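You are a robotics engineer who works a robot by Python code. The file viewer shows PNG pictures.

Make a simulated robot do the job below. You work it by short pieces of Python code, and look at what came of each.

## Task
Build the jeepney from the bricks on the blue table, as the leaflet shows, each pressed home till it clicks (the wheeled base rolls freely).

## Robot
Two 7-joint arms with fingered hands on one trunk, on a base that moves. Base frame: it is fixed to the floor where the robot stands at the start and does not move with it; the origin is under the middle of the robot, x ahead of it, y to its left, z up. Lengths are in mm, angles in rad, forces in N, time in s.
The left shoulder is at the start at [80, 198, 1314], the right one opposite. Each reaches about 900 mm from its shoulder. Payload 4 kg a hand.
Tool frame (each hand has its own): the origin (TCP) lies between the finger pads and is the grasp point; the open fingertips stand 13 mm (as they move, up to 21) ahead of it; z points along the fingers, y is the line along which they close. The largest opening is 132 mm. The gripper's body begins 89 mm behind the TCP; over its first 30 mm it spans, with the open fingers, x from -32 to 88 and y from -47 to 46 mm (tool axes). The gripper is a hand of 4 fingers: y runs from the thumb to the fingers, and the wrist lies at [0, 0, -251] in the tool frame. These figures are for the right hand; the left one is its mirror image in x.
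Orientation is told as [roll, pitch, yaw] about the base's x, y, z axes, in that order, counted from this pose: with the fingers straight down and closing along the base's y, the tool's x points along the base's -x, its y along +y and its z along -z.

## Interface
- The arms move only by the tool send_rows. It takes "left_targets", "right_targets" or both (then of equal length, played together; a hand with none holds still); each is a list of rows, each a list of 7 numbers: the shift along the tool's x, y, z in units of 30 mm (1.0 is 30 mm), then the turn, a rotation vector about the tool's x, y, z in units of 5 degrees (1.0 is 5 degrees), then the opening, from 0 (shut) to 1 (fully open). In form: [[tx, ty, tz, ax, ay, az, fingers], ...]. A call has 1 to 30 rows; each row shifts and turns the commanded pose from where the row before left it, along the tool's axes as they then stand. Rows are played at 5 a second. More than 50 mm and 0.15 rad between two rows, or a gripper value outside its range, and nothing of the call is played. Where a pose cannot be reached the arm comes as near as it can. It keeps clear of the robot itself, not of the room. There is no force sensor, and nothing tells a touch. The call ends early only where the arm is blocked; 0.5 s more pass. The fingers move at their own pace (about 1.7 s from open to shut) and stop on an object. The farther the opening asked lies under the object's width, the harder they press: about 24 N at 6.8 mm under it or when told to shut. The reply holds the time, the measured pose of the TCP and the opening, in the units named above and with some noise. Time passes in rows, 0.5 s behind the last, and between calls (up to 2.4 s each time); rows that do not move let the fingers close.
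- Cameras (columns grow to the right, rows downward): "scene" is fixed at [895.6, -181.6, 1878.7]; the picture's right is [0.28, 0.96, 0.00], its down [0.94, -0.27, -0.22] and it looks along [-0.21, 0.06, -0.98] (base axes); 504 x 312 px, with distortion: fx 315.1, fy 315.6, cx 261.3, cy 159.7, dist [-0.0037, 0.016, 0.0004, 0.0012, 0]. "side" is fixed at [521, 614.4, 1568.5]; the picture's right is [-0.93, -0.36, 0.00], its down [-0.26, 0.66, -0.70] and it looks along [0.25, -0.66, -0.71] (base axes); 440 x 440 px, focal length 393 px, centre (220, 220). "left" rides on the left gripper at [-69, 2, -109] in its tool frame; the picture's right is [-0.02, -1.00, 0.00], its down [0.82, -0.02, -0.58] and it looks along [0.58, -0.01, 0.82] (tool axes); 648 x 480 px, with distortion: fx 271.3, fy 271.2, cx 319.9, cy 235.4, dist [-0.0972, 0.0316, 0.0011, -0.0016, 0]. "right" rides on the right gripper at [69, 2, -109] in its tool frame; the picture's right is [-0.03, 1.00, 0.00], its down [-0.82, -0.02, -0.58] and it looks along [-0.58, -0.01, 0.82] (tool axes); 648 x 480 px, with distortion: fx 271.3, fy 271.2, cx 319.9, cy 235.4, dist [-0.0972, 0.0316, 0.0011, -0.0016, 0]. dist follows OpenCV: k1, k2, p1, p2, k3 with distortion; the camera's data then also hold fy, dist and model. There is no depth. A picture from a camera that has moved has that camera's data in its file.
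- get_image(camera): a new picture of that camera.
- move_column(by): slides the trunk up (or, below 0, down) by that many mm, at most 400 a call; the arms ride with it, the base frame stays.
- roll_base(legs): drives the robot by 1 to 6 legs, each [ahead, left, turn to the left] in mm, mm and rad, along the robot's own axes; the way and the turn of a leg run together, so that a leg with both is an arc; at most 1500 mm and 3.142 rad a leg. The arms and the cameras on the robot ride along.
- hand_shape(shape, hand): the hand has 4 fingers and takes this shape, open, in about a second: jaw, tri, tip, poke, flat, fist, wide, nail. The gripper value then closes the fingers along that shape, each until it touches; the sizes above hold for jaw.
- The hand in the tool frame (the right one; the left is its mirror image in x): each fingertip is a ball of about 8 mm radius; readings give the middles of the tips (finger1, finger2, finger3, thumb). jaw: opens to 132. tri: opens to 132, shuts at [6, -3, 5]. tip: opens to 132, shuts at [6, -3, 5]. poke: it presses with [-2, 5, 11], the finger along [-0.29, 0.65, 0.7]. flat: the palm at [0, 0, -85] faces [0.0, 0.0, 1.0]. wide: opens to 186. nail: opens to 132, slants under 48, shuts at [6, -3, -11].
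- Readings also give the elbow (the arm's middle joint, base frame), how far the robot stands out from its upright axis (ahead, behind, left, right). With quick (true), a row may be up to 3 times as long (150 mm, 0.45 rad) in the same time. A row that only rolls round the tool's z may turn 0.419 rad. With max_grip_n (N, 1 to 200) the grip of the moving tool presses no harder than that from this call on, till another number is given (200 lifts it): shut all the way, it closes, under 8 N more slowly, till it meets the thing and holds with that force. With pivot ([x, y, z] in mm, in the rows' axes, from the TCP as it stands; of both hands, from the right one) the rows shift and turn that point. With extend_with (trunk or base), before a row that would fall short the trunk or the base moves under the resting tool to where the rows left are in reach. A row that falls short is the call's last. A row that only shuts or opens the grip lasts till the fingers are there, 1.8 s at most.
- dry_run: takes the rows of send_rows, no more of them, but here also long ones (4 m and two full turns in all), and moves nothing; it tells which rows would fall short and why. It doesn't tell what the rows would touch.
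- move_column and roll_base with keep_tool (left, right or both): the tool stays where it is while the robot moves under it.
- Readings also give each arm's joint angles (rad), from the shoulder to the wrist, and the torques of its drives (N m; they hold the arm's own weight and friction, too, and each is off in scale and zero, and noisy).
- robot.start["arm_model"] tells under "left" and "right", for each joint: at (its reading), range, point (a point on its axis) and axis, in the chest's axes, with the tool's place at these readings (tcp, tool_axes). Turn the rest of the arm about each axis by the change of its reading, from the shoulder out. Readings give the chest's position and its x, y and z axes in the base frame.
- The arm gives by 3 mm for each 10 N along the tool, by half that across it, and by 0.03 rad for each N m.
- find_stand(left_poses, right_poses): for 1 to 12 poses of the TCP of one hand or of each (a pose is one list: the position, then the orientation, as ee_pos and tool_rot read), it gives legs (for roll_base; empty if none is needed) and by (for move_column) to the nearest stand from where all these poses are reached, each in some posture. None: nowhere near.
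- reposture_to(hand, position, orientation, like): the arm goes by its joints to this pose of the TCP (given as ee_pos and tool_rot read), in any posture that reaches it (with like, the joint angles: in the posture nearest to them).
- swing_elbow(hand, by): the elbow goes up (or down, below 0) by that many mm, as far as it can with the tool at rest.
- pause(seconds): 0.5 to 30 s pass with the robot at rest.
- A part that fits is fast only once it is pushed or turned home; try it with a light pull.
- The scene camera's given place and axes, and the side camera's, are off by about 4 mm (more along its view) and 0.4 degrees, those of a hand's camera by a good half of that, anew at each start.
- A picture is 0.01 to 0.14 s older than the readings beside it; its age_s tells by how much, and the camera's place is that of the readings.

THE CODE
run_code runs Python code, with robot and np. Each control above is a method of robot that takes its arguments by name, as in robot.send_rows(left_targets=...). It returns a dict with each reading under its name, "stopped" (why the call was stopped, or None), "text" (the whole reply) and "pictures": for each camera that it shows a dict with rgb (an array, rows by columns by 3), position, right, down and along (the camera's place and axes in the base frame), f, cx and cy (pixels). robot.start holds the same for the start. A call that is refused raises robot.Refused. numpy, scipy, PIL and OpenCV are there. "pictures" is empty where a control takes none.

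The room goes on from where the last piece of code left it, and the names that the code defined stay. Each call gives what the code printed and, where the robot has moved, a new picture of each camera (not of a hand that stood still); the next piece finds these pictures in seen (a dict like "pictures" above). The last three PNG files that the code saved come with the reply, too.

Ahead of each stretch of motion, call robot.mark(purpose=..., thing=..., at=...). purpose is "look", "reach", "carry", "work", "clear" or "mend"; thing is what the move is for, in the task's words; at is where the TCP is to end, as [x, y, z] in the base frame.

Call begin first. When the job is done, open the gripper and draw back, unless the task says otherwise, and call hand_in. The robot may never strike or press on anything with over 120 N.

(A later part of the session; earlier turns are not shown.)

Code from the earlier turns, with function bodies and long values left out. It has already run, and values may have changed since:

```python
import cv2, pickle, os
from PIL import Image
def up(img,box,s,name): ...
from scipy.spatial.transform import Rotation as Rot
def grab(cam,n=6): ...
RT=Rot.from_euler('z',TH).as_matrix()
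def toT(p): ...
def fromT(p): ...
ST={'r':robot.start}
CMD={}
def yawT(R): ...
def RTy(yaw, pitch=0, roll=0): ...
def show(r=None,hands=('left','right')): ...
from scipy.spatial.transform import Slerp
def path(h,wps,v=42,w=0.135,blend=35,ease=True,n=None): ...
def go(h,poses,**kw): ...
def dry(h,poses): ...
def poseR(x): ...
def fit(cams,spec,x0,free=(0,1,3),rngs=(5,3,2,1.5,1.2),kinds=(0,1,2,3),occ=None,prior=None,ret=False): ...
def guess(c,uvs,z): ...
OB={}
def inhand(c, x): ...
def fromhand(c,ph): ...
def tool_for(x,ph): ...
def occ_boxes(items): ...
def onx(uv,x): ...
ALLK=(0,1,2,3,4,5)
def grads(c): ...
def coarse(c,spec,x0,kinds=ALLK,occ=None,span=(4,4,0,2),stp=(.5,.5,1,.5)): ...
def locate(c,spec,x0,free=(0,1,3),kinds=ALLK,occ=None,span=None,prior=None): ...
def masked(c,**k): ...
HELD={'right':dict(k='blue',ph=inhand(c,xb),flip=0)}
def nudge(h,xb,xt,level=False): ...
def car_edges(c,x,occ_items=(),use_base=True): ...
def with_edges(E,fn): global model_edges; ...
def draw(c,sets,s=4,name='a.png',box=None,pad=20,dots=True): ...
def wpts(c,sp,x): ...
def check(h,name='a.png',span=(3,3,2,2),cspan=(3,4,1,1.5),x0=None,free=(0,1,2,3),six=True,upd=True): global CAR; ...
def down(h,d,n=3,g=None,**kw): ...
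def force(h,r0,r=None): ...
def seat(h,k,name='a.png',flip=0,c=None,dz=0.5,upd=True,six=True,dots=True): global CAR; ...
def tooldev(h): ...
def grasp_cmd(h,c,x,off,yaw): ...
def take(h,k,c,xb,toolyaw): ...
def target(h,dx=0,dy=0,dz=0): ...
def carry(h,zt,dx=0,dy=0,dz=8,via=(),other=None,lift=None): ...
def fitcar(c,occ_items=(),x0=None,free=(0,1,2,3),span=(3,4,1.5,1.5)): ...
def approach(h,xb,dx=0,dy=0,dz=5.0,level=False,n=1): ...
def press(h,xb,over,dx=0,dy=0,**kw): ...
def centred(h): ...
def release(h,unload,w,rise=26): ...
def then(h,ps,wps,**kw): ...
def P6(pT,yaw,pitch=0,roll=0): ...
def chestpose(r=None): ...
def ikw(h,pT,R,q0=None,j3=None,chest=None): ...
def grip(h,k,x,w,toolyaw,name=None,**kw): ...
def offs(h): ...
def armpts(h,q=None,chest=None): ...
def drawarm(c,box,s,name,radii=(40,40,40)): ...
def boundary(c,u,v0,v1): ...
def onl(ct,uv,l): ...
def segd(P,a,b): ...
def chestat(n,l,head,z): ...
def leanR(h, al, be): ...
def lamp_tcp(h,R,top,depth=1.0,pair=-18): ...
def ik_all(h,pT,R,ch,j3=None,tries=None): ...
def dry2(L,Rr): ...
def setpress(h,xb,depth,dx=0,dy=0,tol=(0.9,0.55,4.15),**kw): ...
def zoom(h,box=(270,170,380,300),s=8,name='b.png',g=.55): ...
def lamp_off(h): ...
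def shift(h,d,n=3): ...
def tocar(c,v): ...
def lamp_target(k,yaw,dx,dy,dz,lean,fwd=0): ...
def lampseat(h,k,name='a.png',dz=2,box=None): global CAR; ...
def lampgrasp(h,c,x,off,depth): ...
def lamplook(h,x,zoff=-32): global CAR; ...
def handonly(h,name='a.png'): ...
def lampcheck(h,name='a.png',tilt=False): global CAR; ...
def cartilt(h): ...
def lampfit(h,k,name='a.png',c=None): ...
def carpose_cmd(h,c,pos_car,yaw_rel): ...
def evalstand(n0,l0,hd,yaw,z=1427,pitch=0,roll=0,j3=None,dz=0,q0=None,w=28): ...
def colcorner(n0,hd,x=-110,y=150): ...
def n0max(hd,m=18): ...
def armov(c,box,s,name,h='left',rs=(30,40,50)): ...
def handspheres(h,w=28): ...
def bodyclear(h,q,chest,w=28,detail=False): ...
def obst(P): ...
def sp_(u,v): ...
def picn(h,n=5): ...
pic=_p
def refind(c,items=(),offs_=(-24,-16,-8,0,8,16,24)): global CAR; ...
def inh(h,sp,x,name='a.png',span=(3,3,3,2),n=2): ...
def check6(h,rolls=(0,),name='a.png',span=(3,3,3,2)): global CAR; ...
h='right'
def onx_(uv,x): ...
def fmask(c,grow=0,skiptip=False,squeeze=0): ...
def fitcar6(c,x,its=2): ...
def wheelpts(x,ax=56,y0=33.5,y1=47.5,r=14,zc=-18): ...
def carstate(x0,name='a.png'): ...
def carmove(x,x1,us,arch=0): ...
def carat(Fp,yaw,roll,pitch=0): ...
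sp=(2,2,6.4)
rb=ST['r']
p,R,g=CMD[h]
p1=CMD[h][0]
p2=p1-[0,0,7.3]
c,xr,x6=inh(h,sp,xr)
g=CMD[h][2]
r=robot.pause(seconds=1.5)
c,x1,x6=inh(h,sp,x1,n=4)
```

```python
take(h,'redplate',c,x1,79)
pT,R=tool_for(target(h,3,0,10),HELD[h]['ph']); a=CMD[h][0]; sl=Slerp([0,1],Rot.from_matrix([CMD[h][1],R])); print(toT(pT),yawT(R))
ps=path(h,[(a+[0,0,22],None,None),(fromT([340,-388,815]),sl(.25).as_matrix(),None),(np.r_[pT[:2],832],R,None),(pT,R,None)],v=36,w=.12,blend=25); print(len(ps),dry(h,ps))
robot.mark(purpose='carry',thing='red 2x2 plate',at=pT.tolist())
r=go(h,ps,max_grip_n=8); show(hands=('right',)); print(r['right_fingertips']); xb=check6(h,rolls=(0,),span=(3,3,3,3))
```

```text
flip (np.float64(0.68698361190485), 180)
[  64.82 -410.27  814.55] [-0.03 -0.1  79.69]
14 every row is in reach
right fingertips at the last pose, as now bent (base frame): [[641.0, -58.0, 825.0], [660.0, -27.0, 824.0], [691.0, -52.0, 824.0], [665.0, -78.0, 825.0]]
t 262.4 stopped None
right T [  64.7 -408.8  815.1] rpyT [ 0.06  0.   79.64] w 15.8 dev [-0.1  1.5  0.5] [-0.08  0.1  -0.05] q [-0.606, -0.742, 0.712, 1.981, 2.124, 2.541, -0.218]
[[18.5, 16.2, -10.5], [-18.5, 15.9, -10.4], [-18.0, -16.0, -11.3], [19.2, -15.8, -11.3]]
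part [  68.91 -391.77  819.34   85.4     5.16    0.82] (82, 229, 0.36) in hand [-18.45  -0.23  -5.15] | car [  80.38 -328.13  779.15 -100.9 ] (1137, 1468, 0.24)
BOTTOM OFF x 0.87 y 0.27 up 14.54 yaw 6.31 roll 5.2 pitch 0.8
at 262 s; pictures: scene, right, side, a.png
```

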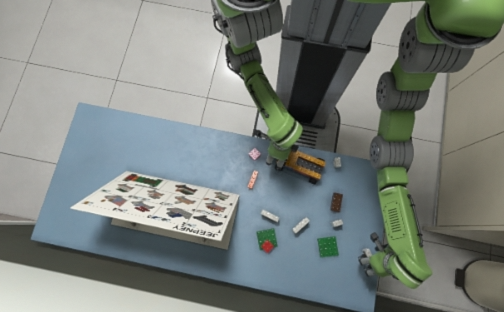

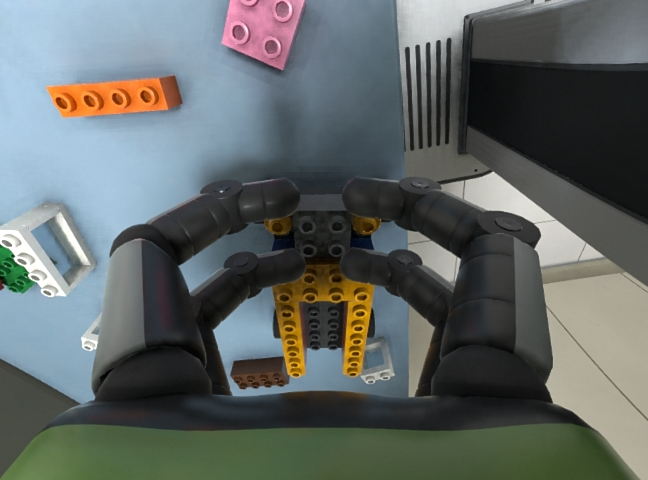

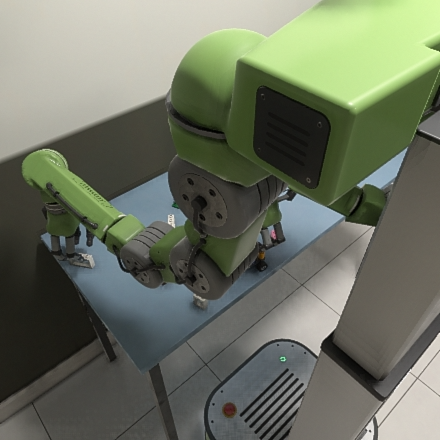

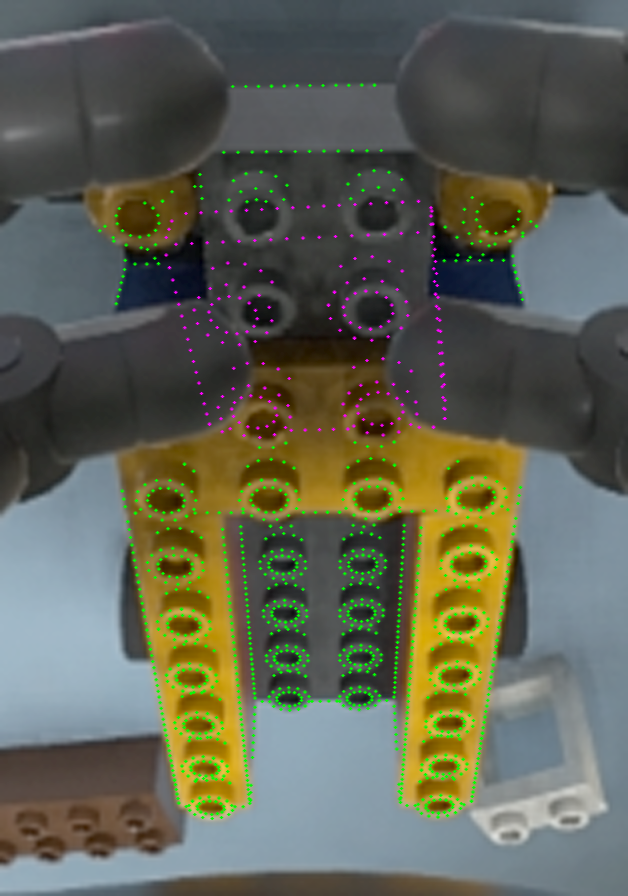

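```python
cs=grab('scene',10); up((255*(cs['rgb']/255.)**.6).astype(np.uint8),(245,200,300,270),14,'a.png')
cR=picn('right',4); up((255*(cR['rgb']/255.)**.5).astype(np.uint8),(0,190,110,320),8,'b.png')
cL=picn('left',3); Image.fromarray(cv2.resize(cL['rgb'],None,fx=1.6,fy=1.6)).save('c.png')
```

```text
at 262 s; pictures: a.png, b.png, c.png
```

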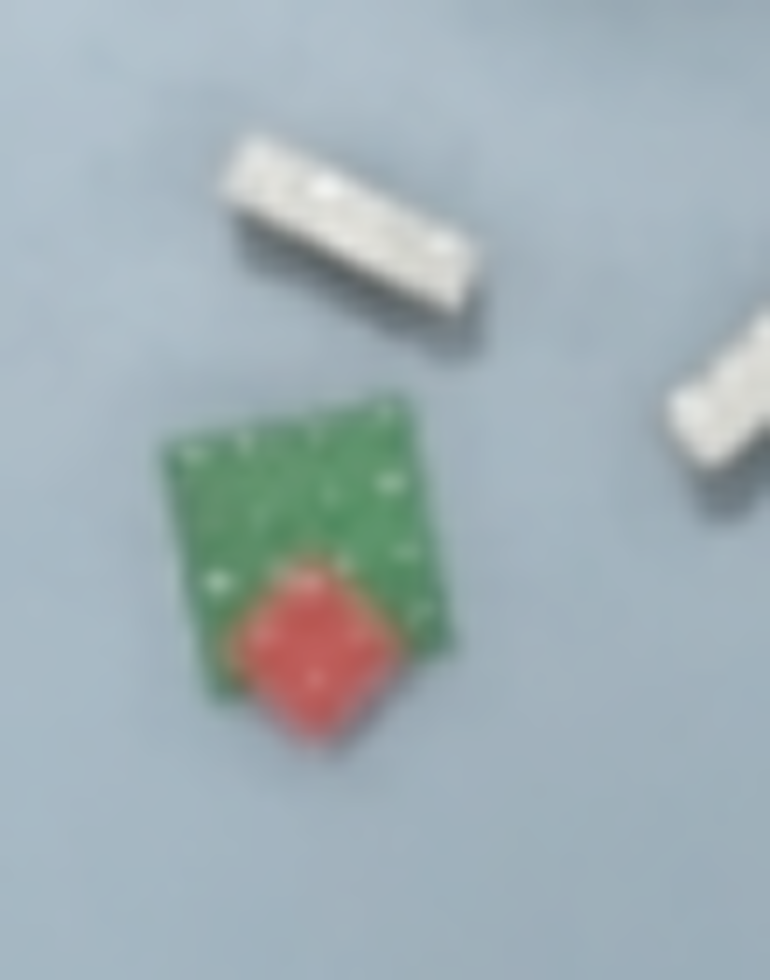

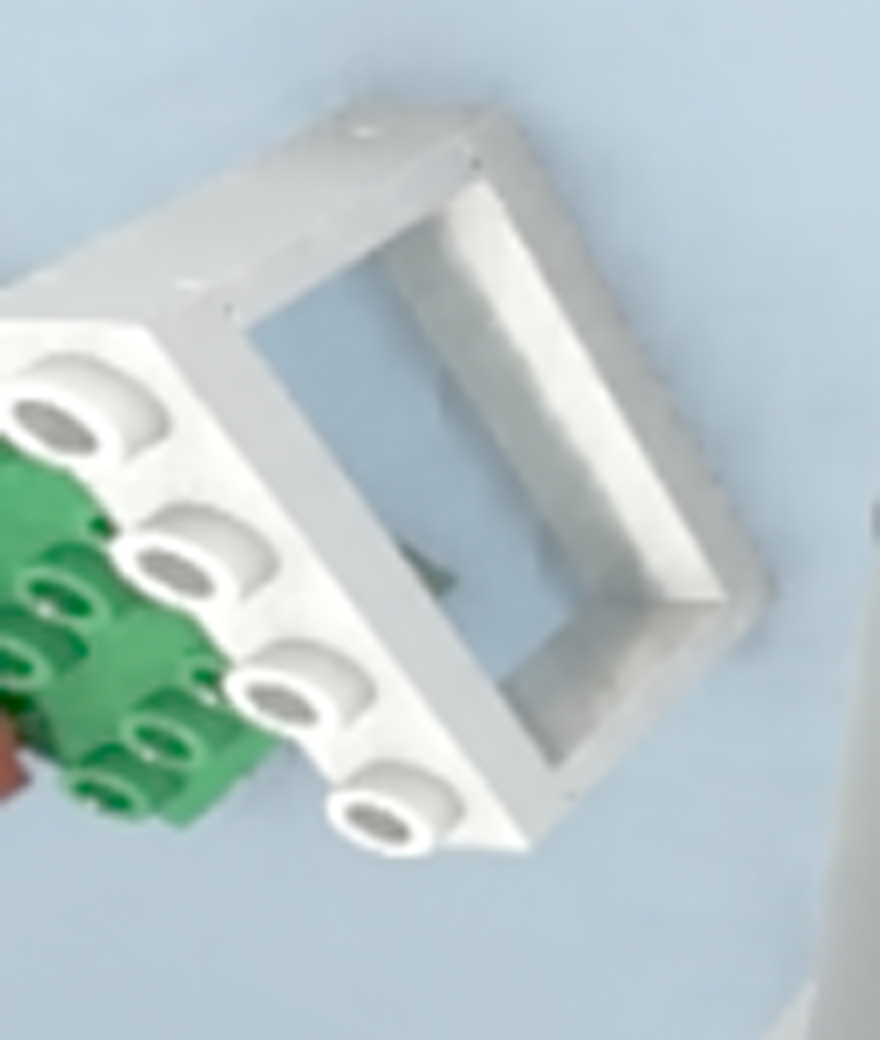

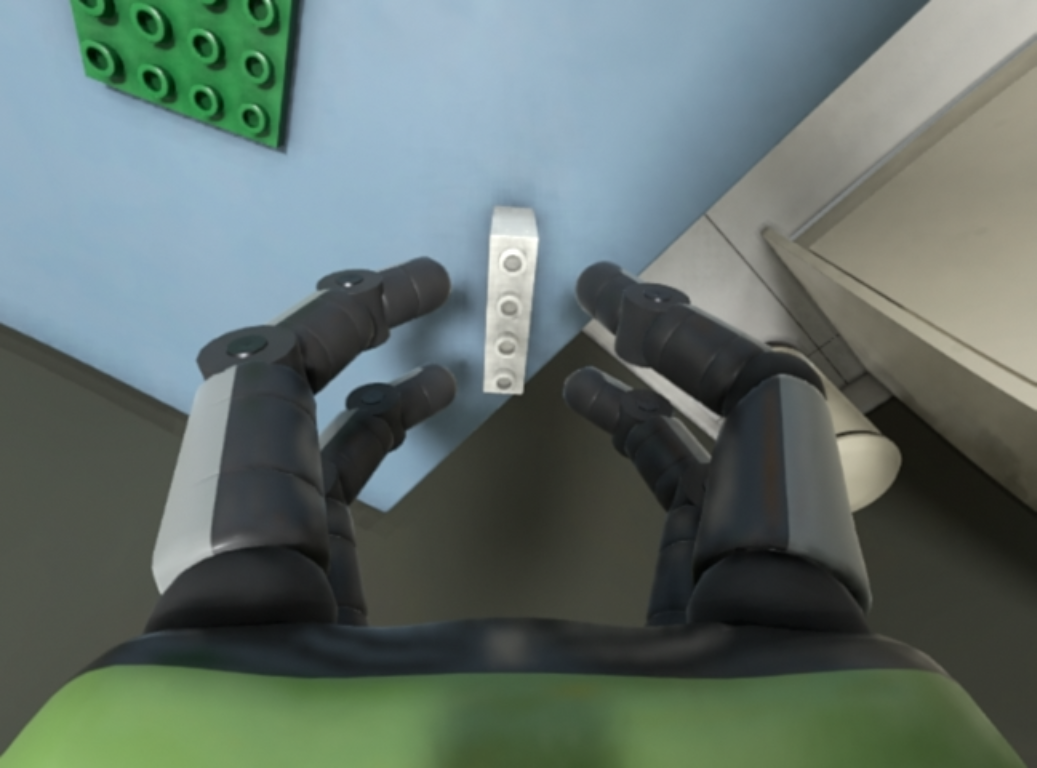

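```python
xg,q=fit([cs],(4,4,6.4),np.r_[352.5,-391.5,755.2,21],free=(0,1,3),rngs=(1.5,1.2,1,1),kinds=(0,),occ=lambda ct,W:np.linalg.norm(W[:,:2]-[377,-388],axis=1)<27); print(xg,q)
x0=guess(cs,np.array([[245+228/14-.46,200+650/14-.46],[245+402/14-.46,200+650/14-.46]]),765.8); x0[3]-=45
xr,q=fit([cs],(2,2,6.4),x0,free=(0,1,3),rngs=(1.5,1.2,1,1),kinds=(0,)); print(x0,xr,q)
rel=poseR(xg).T@(xr[:3]-xg[:3]); print('red in green',rel,xr[3]-xg[3])
draw(cs,[wpts(cs,(2,2,6.4),xr),wpts(cs,(4,4,6.4),xg)],box=(245,220,290,260),s=22)
xrT=xr.copy(); xrT[:2]=OB['green1'][1][:2]+(xr[:2]-xg[:2]); print(xrT)
```

```text
[ 350.48 -392.28  755.2    22.04    0.      0.  ] (94, 128, 0.15)
[np.float64(373.7332995312312), np.float64(-385.8109735998751), np.float64(765.8), np.float64(56.69579503771888)] [ 372.76 -387.2   765.8    63.98    0.      0.  ] (53, 64, 0.26)
red in green [22.56 -3.65 10.6 ] 41.94751838886306
[ 384.79 -386.93  765.8    63.98    0.      0.  ]
at 262 s; pictures: a.png
```

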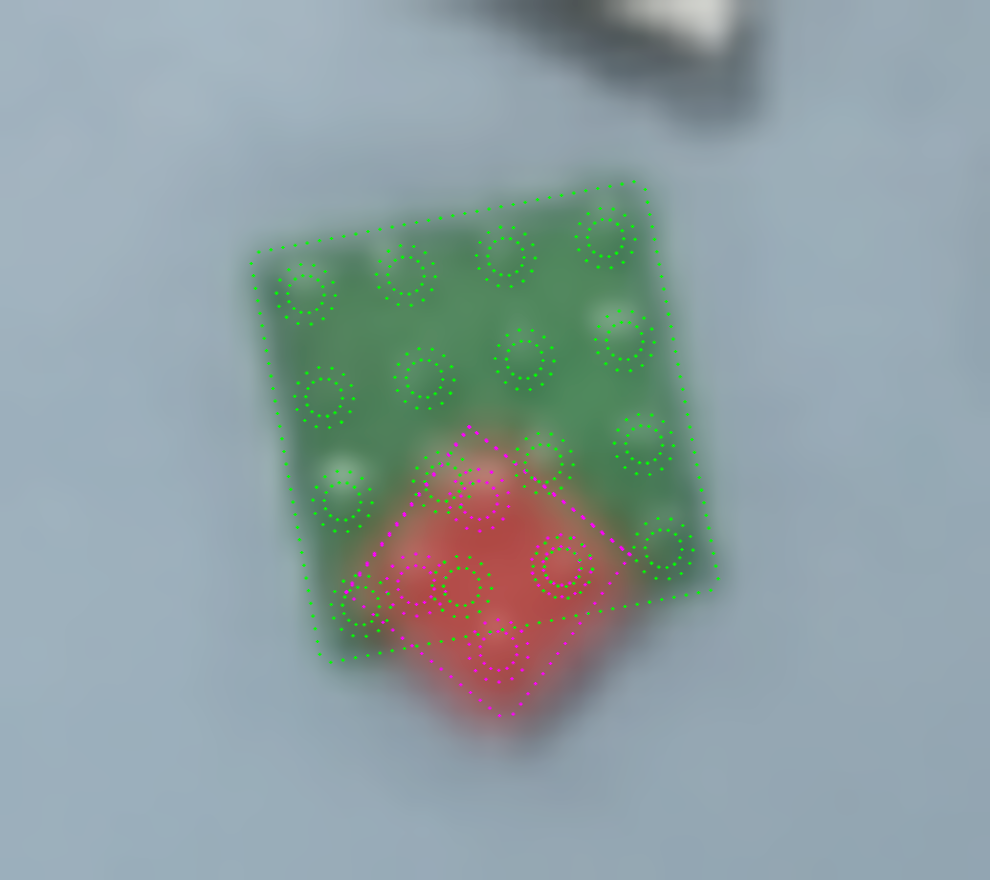

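```python
xrT[3]=60; Rp=RTy(60)@Rot.from_euler('y',np.radians(9)).as_matrix(); print((RT.T@Rp).round(2))
if (RT.T@Rp)[2,0]<0: Rp=RTy(60)@Rot.from_euler('y',np.radians(-9)).as_matrix(); print('flipped',(RT.T@Rp).round(2))
pr=xrT[:3]-RT.T@Rp@[-12,0,3]; print(pr)
p,R,g=CMD[h]
ps=path(h,[(p+[0,0,20],None,None),(fromT([250,-402,842]),None,None),(fromT(pr+[0,0,36]),Rp,None)],v=44,blend=30)
robot.mark(purpose='mend',thing='red 2x2 plate',at=fromT(pr).tolist())
r=go(h,ps,max_grip_n=200); r=robot.hand_shape(shape='jaw',hand='right'); ST['r']=r; CMD[h][2]=1; show(hands=('right',))
c=picn(h,4); cm=masked(c,grow=1); sp=(2,2,6.4)
res=[]
for y0 in (54,60,66):
    x,q=locate(cm,sp,np.r_[xrT[:3],y0,0,0],free=(0,1,2,3),span=(5,5,2,4)); x6,q6=fit([cm],sp,x,free=range(6),kinds=ALLK,rngs=(1.5,1.25,1,1)); res.append((q6[0],x6)); print(x,q,x6,q6)
xr=max(res,key=lambda t:t[0])[1]
xg,q=locate(cm,(4,4,6.4),OB['green1'][1],free=(0,1,2,3),span=(4,4,2,2),occ=occ_boxes([(sp,xr)])); print(xg,q); print(poseR(xg).T@(xr[:3]-xg[:3]),xr[3]-xg[3])
draw(cm,[wpts(c,sp,xr),wpts(c,(4,4,6.4),xg)],s=6)
```

```text
[[-0.49 -0.87 -0.08]
 [-0.86  0.5  -0.14]
 [ 0.16  0.   -0.99]]
[ 379.1  -396.78  770.64]
t 265.7 stopped None
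right T [ 376.4 -397.5  805.3] rpyT [-0.06  9.   60.22] w 127.0 dev [-2.7 -0.7 -1.3] [-0.02 -0.05  0.23] q [-0.312, 0.48, 0.358, 0.899, 2.161, 2.347, -0.052]
[ 384.16 -386.17  766.01   56.56    0.      0.  ] (206, 218, 0.21) [ 384.15 -386.17  766.04   56.68    0.54   -0.04] (206, 218, 0.21)
[ 384.16 -386.17  766.01   56.56    0.      0.  ] (206, 218, 0.21) [ 384.15 -386.17  766.04   56.68    0.54   -0.04] (206, 218, 0.21)
[ 384.15 -385.58  762.59   60.82    0.      0.  ] (151, 218, 0.38) [ 383.91 -386.35  764.45   59.67   -4.01    1.46] (146, 218, 0.31)
[ 361.53 -392.01  754.86   22.65    0.      0.  ] (488, 659, 0.2)
[23.12 -3.33 11.18] 34.02894641868269
at 266 s; pictures: scene, right, side, a.png
```

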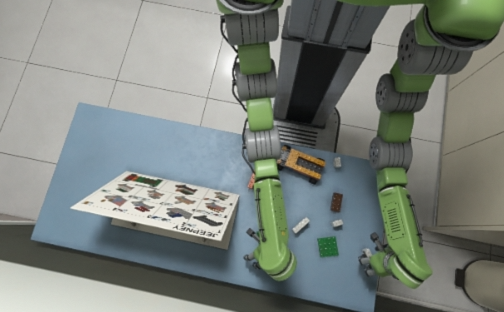

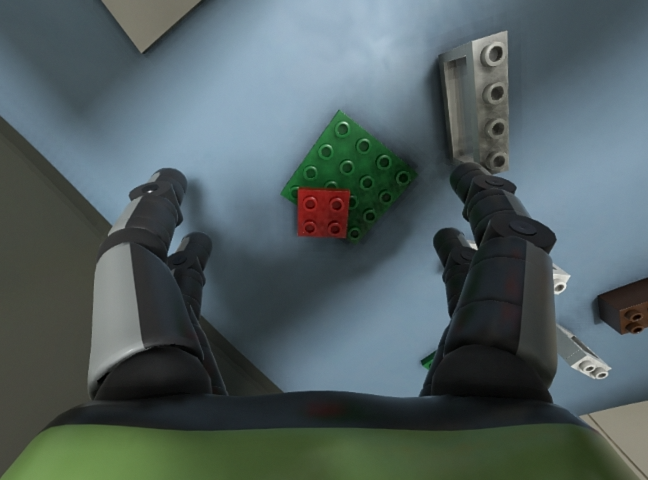

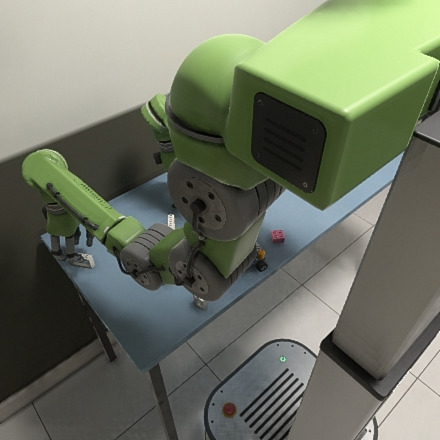

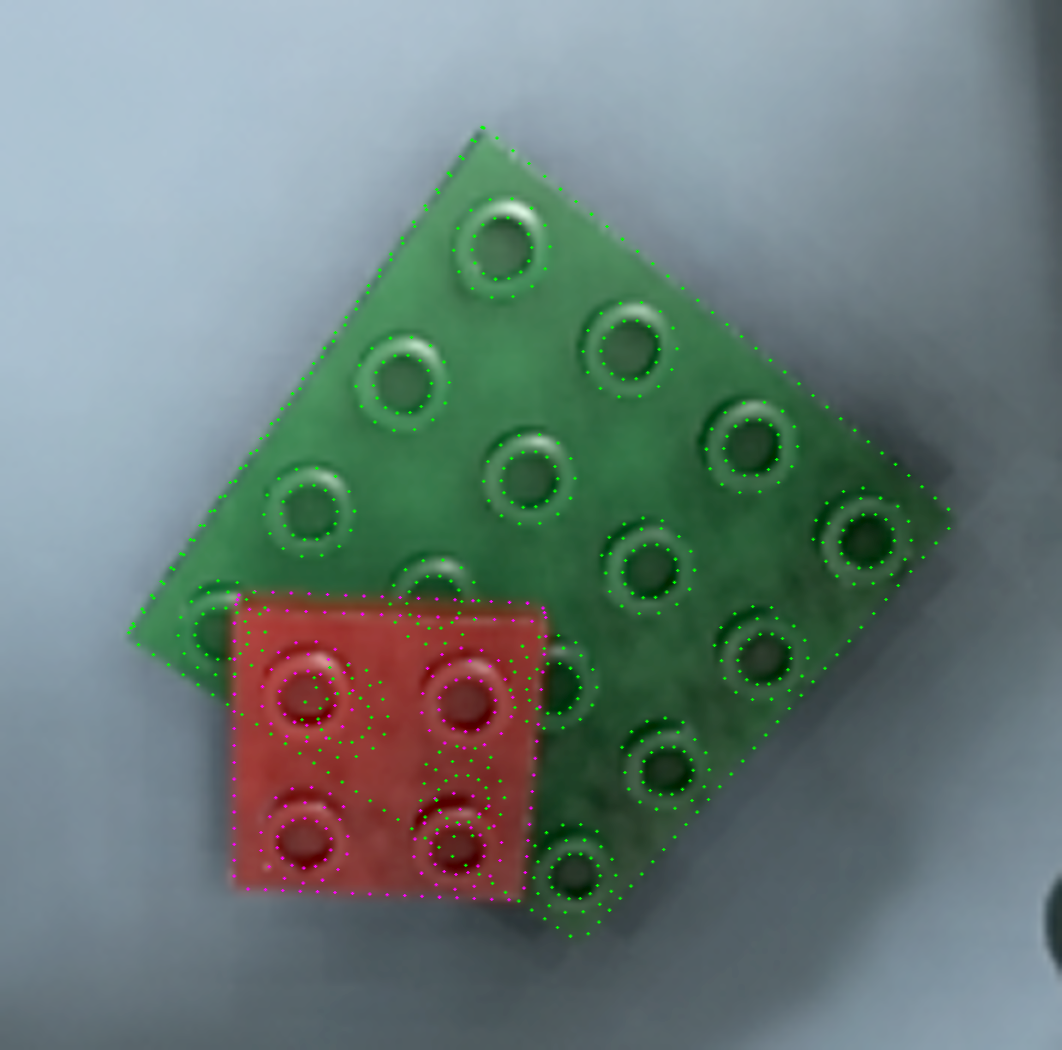

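```python
xr=np.r_[xr[:4],0,0]; xr[2]=765.7; u_=poseR(xr)[:,0]
Rw=RTy(xr[3])@Rot.from_euler('y',np.radians(9)).as_matrix()@Rot.from_euler('x',np.radians(-6)).as_matrix(); Rt=RT.T@Rw; print(Rt.round(2))
want=xr[:3]+5.5*u_-[0,0,0.4]-Rt@[-18,0.35,5]
p=CMD[h][0]+RT@(want-c['tcp']); R=RT@Rt@c['Rt'].T@RT.T@CMD[h][1]; p0,R0,_=CMD[h]; sl=Slerp([0,1],Rot.from_matrix([R0,R]))
ps=[(p0+(p+[0,0,14]-p0)*u,sl(u).as_matrix(),g/132) for u,g in zip((0,.05,.2,.4,.6,.8,.95,1),(112,96,80,64,50,40,36,36))]+[(p+[0,0,z],R,36/132) for z in (9,5,2,0)]
rb=ST['r']; r=go(h,ps); show(hands=('right',)); print(force(h,rb)); c,x1,x6=inh(h,sp,xr)
print('tips in plate',[(poseR(x1).T@(c['tcp']+c['Rt']@t-x1[:3])).round(1) for t in np.array(c['tips'])])
```

```text
[[-0.54 -0.82 -0.17]
 [-0.83  0.56 -0.07]
 [ 0.16  0.1  -0.98]]
t 269.2 stopped None
right T [ 378.  -394.4  775. ] rpyT [ 6.07  9.22 56.49] w 35.9 dev [-1.1  0.8  1.4] [-0.03 -0.02  0.07] q [-0.276, 0.639, 0.188, 0.763, 2.328, 2.224, 0.087]
-1.1
right [ 382.26 -385.    766.06   56.26] (200, 218, 0.23) tilt [0.19 0.03] in hand [-11.44   0.69   6.62] w 35.9 [[25.9, 5.1], [26.5, 5.7], [-25.9, 4.7], [-25.3, 6.3]]
tips in plate [array([-28.1,  24.8,   8.7]), array([ 6.6, 25.6,  2.6]), array([  6.5, -26.6,  -1.9]), array([-30.3, -26.1,   2.5])]
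at 269 s; pictures: scene, right, side, a.png
```

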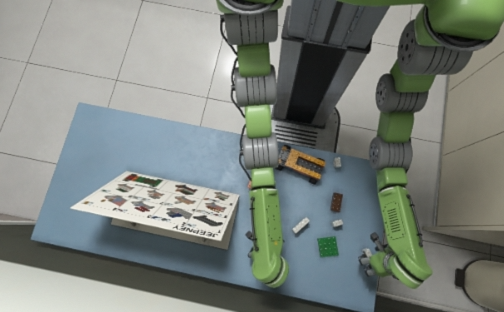

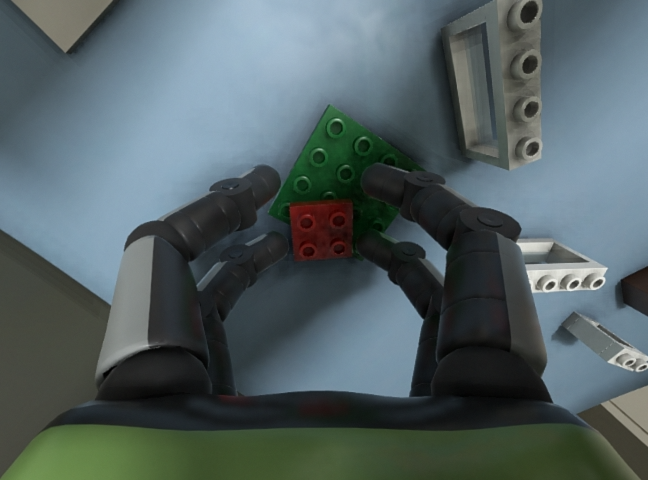

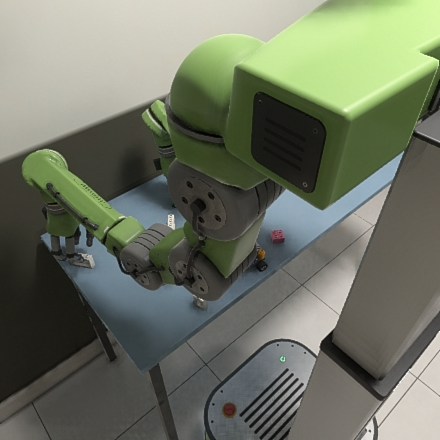

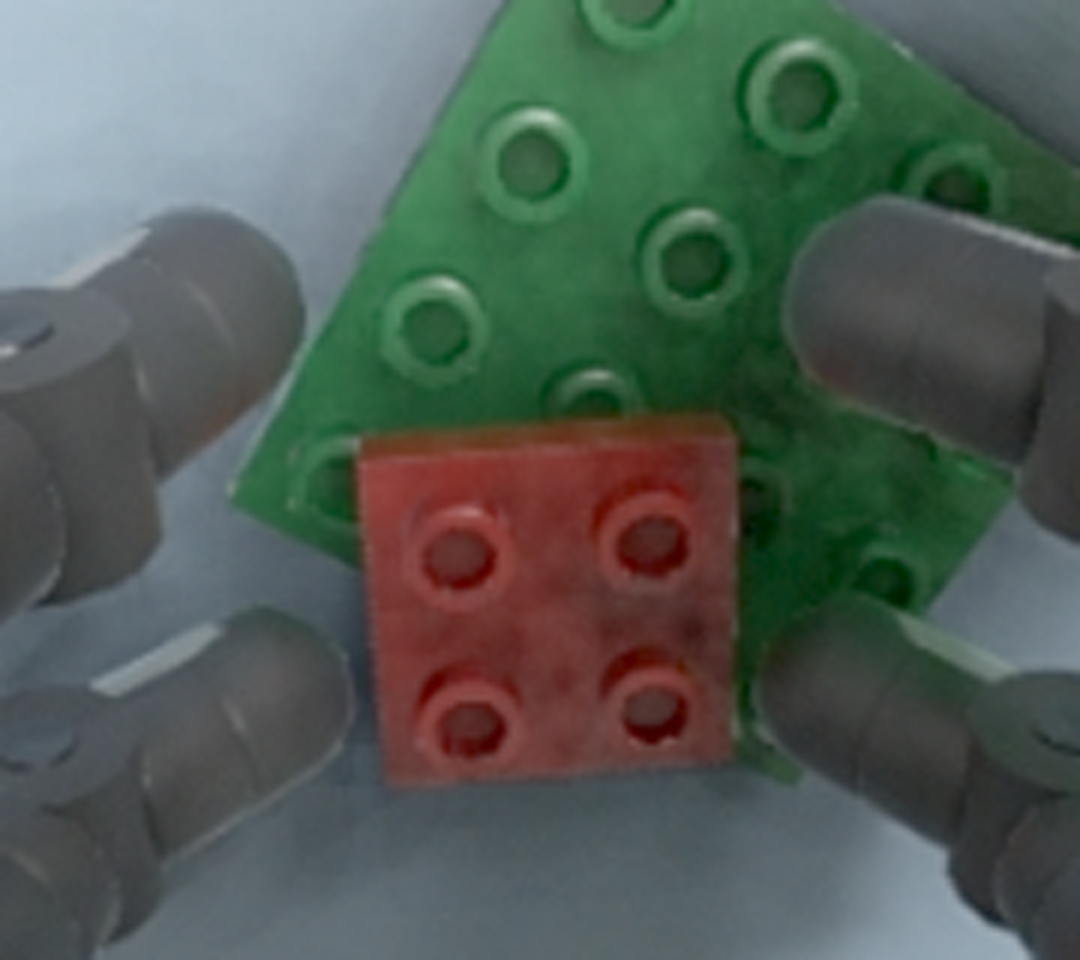

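```python
p,R,g=CMD[h]; p=p-RT@u_*0.8
r=go(h,[(p-[0,0,1.8],R,36/132),(p-[0,0,3.0],R,32/132),(p-[0,0,3.8],R,28/132),(p-[0,0,3.8],R,22/132),(p-[0,0,3.8],R,22/132)]); print(force(h,rb)); c,x1,x6=inh(h,sp,x1,n=3)
x6,q=fit([masked(c,skiptip=True)],sp,x6,free=range(6),kinds=ALLK,rngs=(1.5,1.25,1,1)); print(x6,q)
print('tips in plate',[(poseR(x6).T@(c['tcp']+c['Rt']@t-x6[:3])).round(1) for t in np.array(c['tips'])])
```

```text
4.3
right [ 383.74 -384.04  768.85   54.15] (120, 218, 0.33) tilt [0.89 1.89] in hand [-11.52   0.28   2.85] w 21.5 [[18.1, 5.2], [21.3, 5.7], [-22.8, 7.2], [-17.6, 5.3]]
[ 383.89 -383.89  767.91   56.96    4.77   10.36] (189, 212, 0.21)
tips in plate [array([-30. ,  18.1,  -1.9]), array([ 6.5, 21.2, -1.3]), array([  6. , -22.9,  -3.8]), array([-30.5, -17.6,  -2.8])]
at 271 s; pictures: scene, right, side, a.png
```

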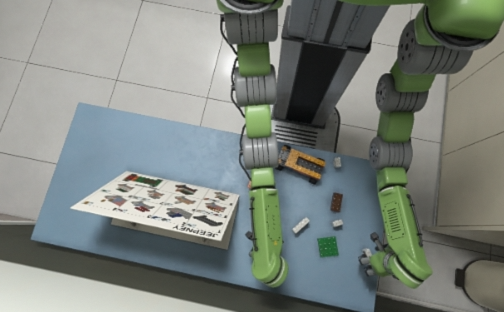

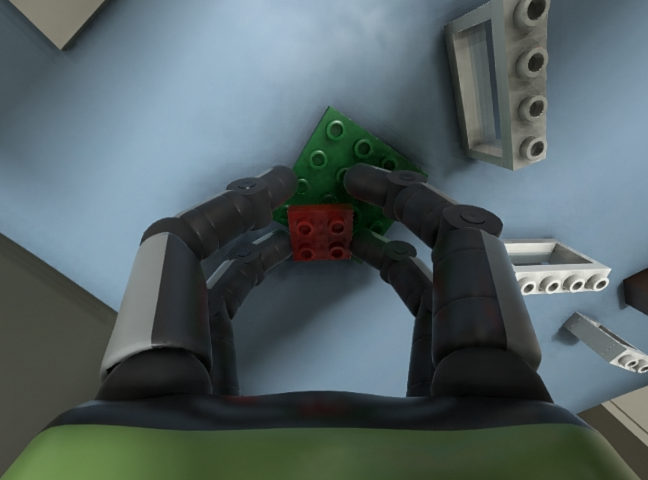

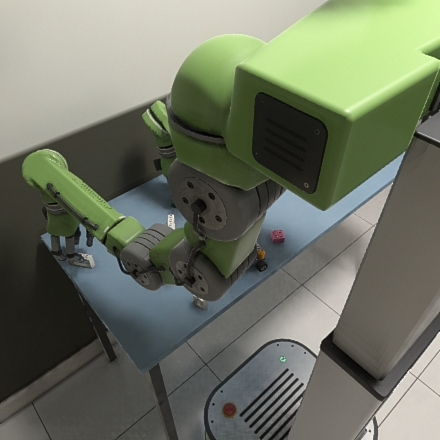

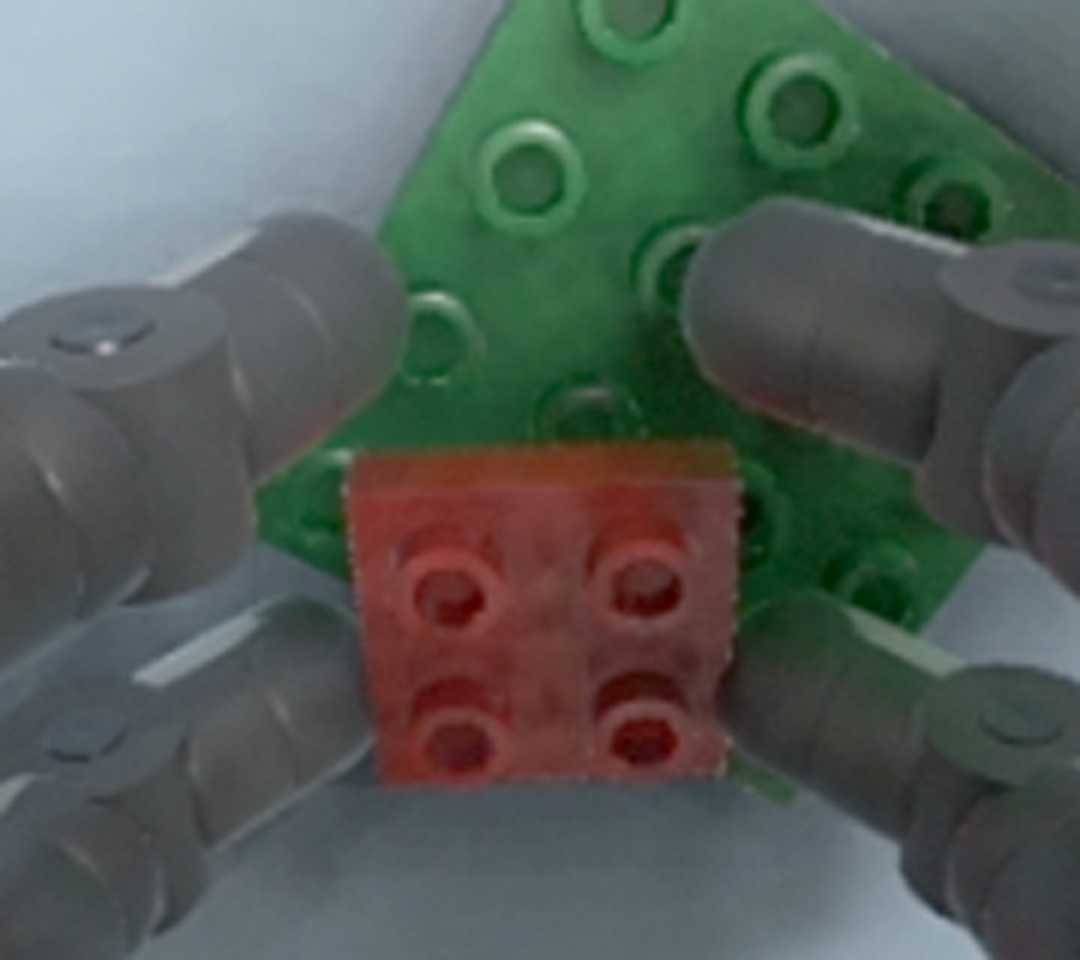

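```python
p,R,g=CMD[h]; robot.mark(purpose='carry',thing='red 2x2 plate',at=(p+[0,0,14]).tolist())
r=go(h,[(p+[0,0,z],R,g) for z in (2.5,6,10,14)])
def pose6(h,sp,x0,name='a.png'):
    c=picn(h,3); cm=masked(c,skiptip=True); x=coarse(cm,sp,x0,span=(2,2,2,2)); x,q=fit([cm],sp,x,free=range(6),kinds=ALLK,rngs=(2,1.5,1.25,1,1)); print(x,q,inhand(c,x)[0],'w',c['w'])
    print('tips in part',[(poseR(x).T@(c['tcp']+c['Rt']@t-x[:3])).round(1) for t in np.array(c['tips'])])
    if name: draw(cm,[wpts(c,sp,x)],s=7,pad=35,name=name)
    return c,x
ph=inhand(c,x6); c,x6=pose6(h,sp,fromhand(pic(h),ph))
```

```text
[ 383.63 -385.59  779.23   57.31    2.79    8.45] (190, 212, 0.24) [-11.76   1.45   3.85] w 22.2
tips in part [array([-29.9,  18.3,   0. ]), array([ 7., 21., -1.]), array([  5.5, -22.9,  -3.3]), array([-30.7, -18.5,  -2.2])]
at 273 s; pictures: scene, right, side, a.png
```

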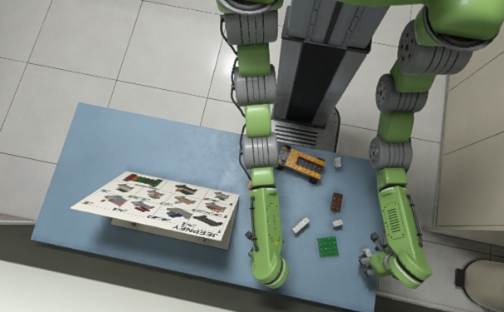

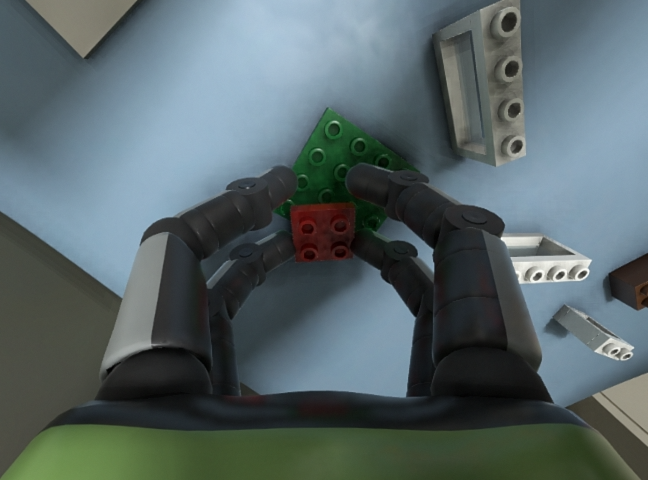

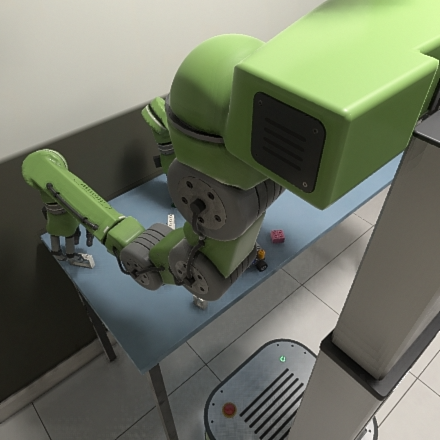

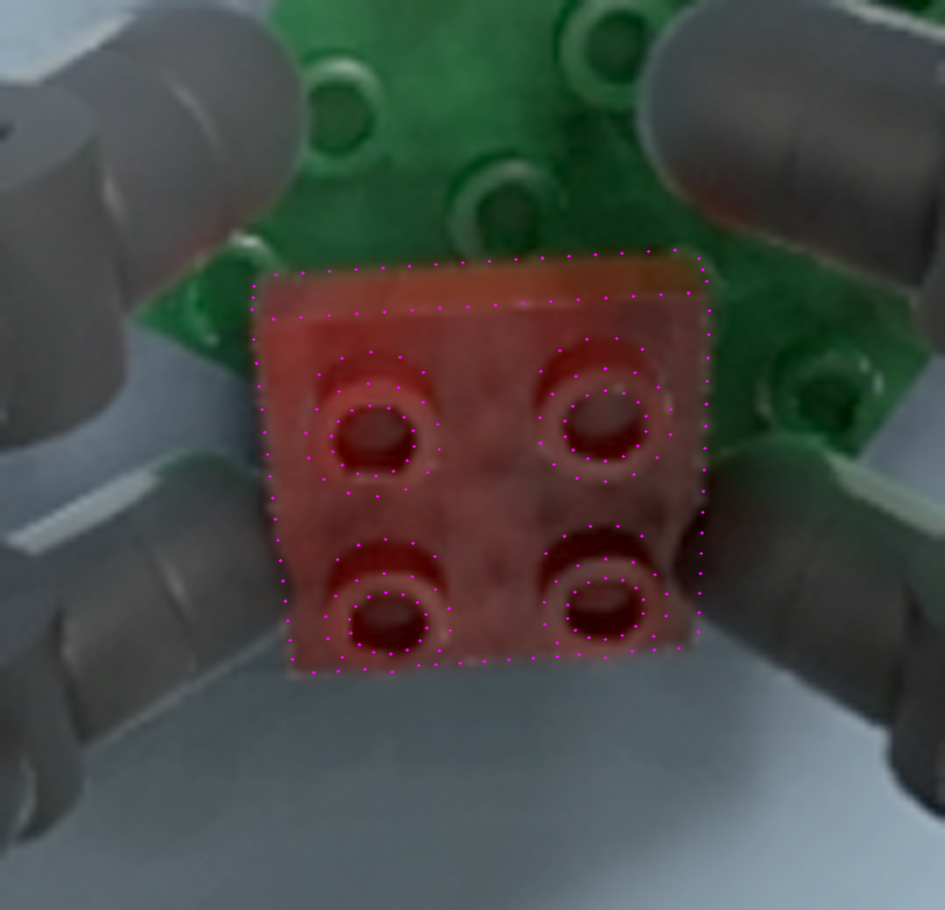

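```python
from PIL import Image
print(OB)
print({h:(toT(CMD[h][0]),CMD[h][2]*132) for h in CMD})
for cam in ['right','left','scene']:
    im=robot.get_image(camera=cam)['pictures'][cam]['rgb']
    Image.fromarray(np.array(im,dtype=np.uint8)).resize((im.shape[1]*2,im.shape[0]*2),Image.BICUBIC).save(f'v_{cam}.png')
```

```text
{'brown': [(4, 2, 19.2), array([ 186.35, -178.52,  768.03,   -0.48,    0.  ,    0.  ])], 'y24': [(4, 2, 6.4), array([215.63, -84.05, 755.23,  29.39,   0.  ,   0.  ])], 'blue': [(4, 2, 19.2), array([ 451.29, -298.98,  768.03,  -16.43,    0.  ,    0.  ])], 'y16a': [(6, 1, 6.4), array([ 424.94, -157.83,  755.23,   87.57,    0.  ,    0.  ])], 'redplate': [(2, 2, 6.4), array([ 462.26, -381.69,  754.44,    4.09,    0.  ,    0.  ])], 'grey': [(2, 2, 19.2), array([ 173.22, -355.03,  768.81,  -39.97,    0.  ,    0.  ])], 'orange': [(4, 1, 19.2), array([ 167.69, -484.02,  768.03,   -9.74,    0.  ,    0.  ])], 'redA': [(6, 1, 19.2), array([ 138.29, -574.31,  767.68,   34.41,    0.  ,    0.  ])], 'redB': [(6, 1, 19.2), array([  91.51,  -72.03,  768.03, -121.02,    0.  ,    0.  ])], 'base': [(10, 4, 12.0), array([  70.04, -346.75,  779.4 ,  -90.91,    0.  ,    0.  ])], 'pink': [(2, 2, 19.2), array([  76.22, -495.59,  768.03,  -35.04,    0.  ,    0.  ])], 'green1': [(4, 4, 6.4), array([ 362.51, -392.01,  755.23,   22.04,    0.  ,    0.  ])], 'y16b': [(6, 1, 6.4), array([ 157.3, -676.2,  755.2,   44.5,    0. ,    0. ])], 'lamp1': [(0, 0, 19.2), array([  90.68, -415.85,  768.03,    0.  ,    0.  ,    0.  ])], 'lamp2': [(0, 0, 19.2), array([ 476.71, -739.41,  768.03,    0.  ,    0.  ,    0.  ])], 'W1': [(4, 1, 38.4), array([ 283.41, -398.76,  787.2 ,   75.74,    0.  ,    0.  ])], 'W2': [(4, 1, 38.4), array([ 291.76, -289.63,  787.2 ,  140.71,    0.  ,    0.  ])], 'W3':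 [(4, 1, 38.4), array([348.19, -43.72, 787.2 ,  38.6 ,   0.  ,   0.  ])], 'w1': [(2, 1, 38.4), array([ 256.97, -168.81,  787.2 ,  116.57,    0.  ,    0.  ])], 'w2': [(2, 1, 38.4), array([  53.56, -199.21,  787.2 ,   15.95,    0.  ,    0.  ])], 'green2': [(4, 4, 6.4), array([ 342.45, -182.55,  755.2 ,   21.59,    0.  ,    0.  ])]}
{'left': (array([348.19, -43.72, 818.  ]), np.float64(36.0)), 'right': (array([ 378.65, -395.95,  783.81]), 22.0)}
at 273 s; pictures: v_right.png, v_left.png, v_scene.png
```

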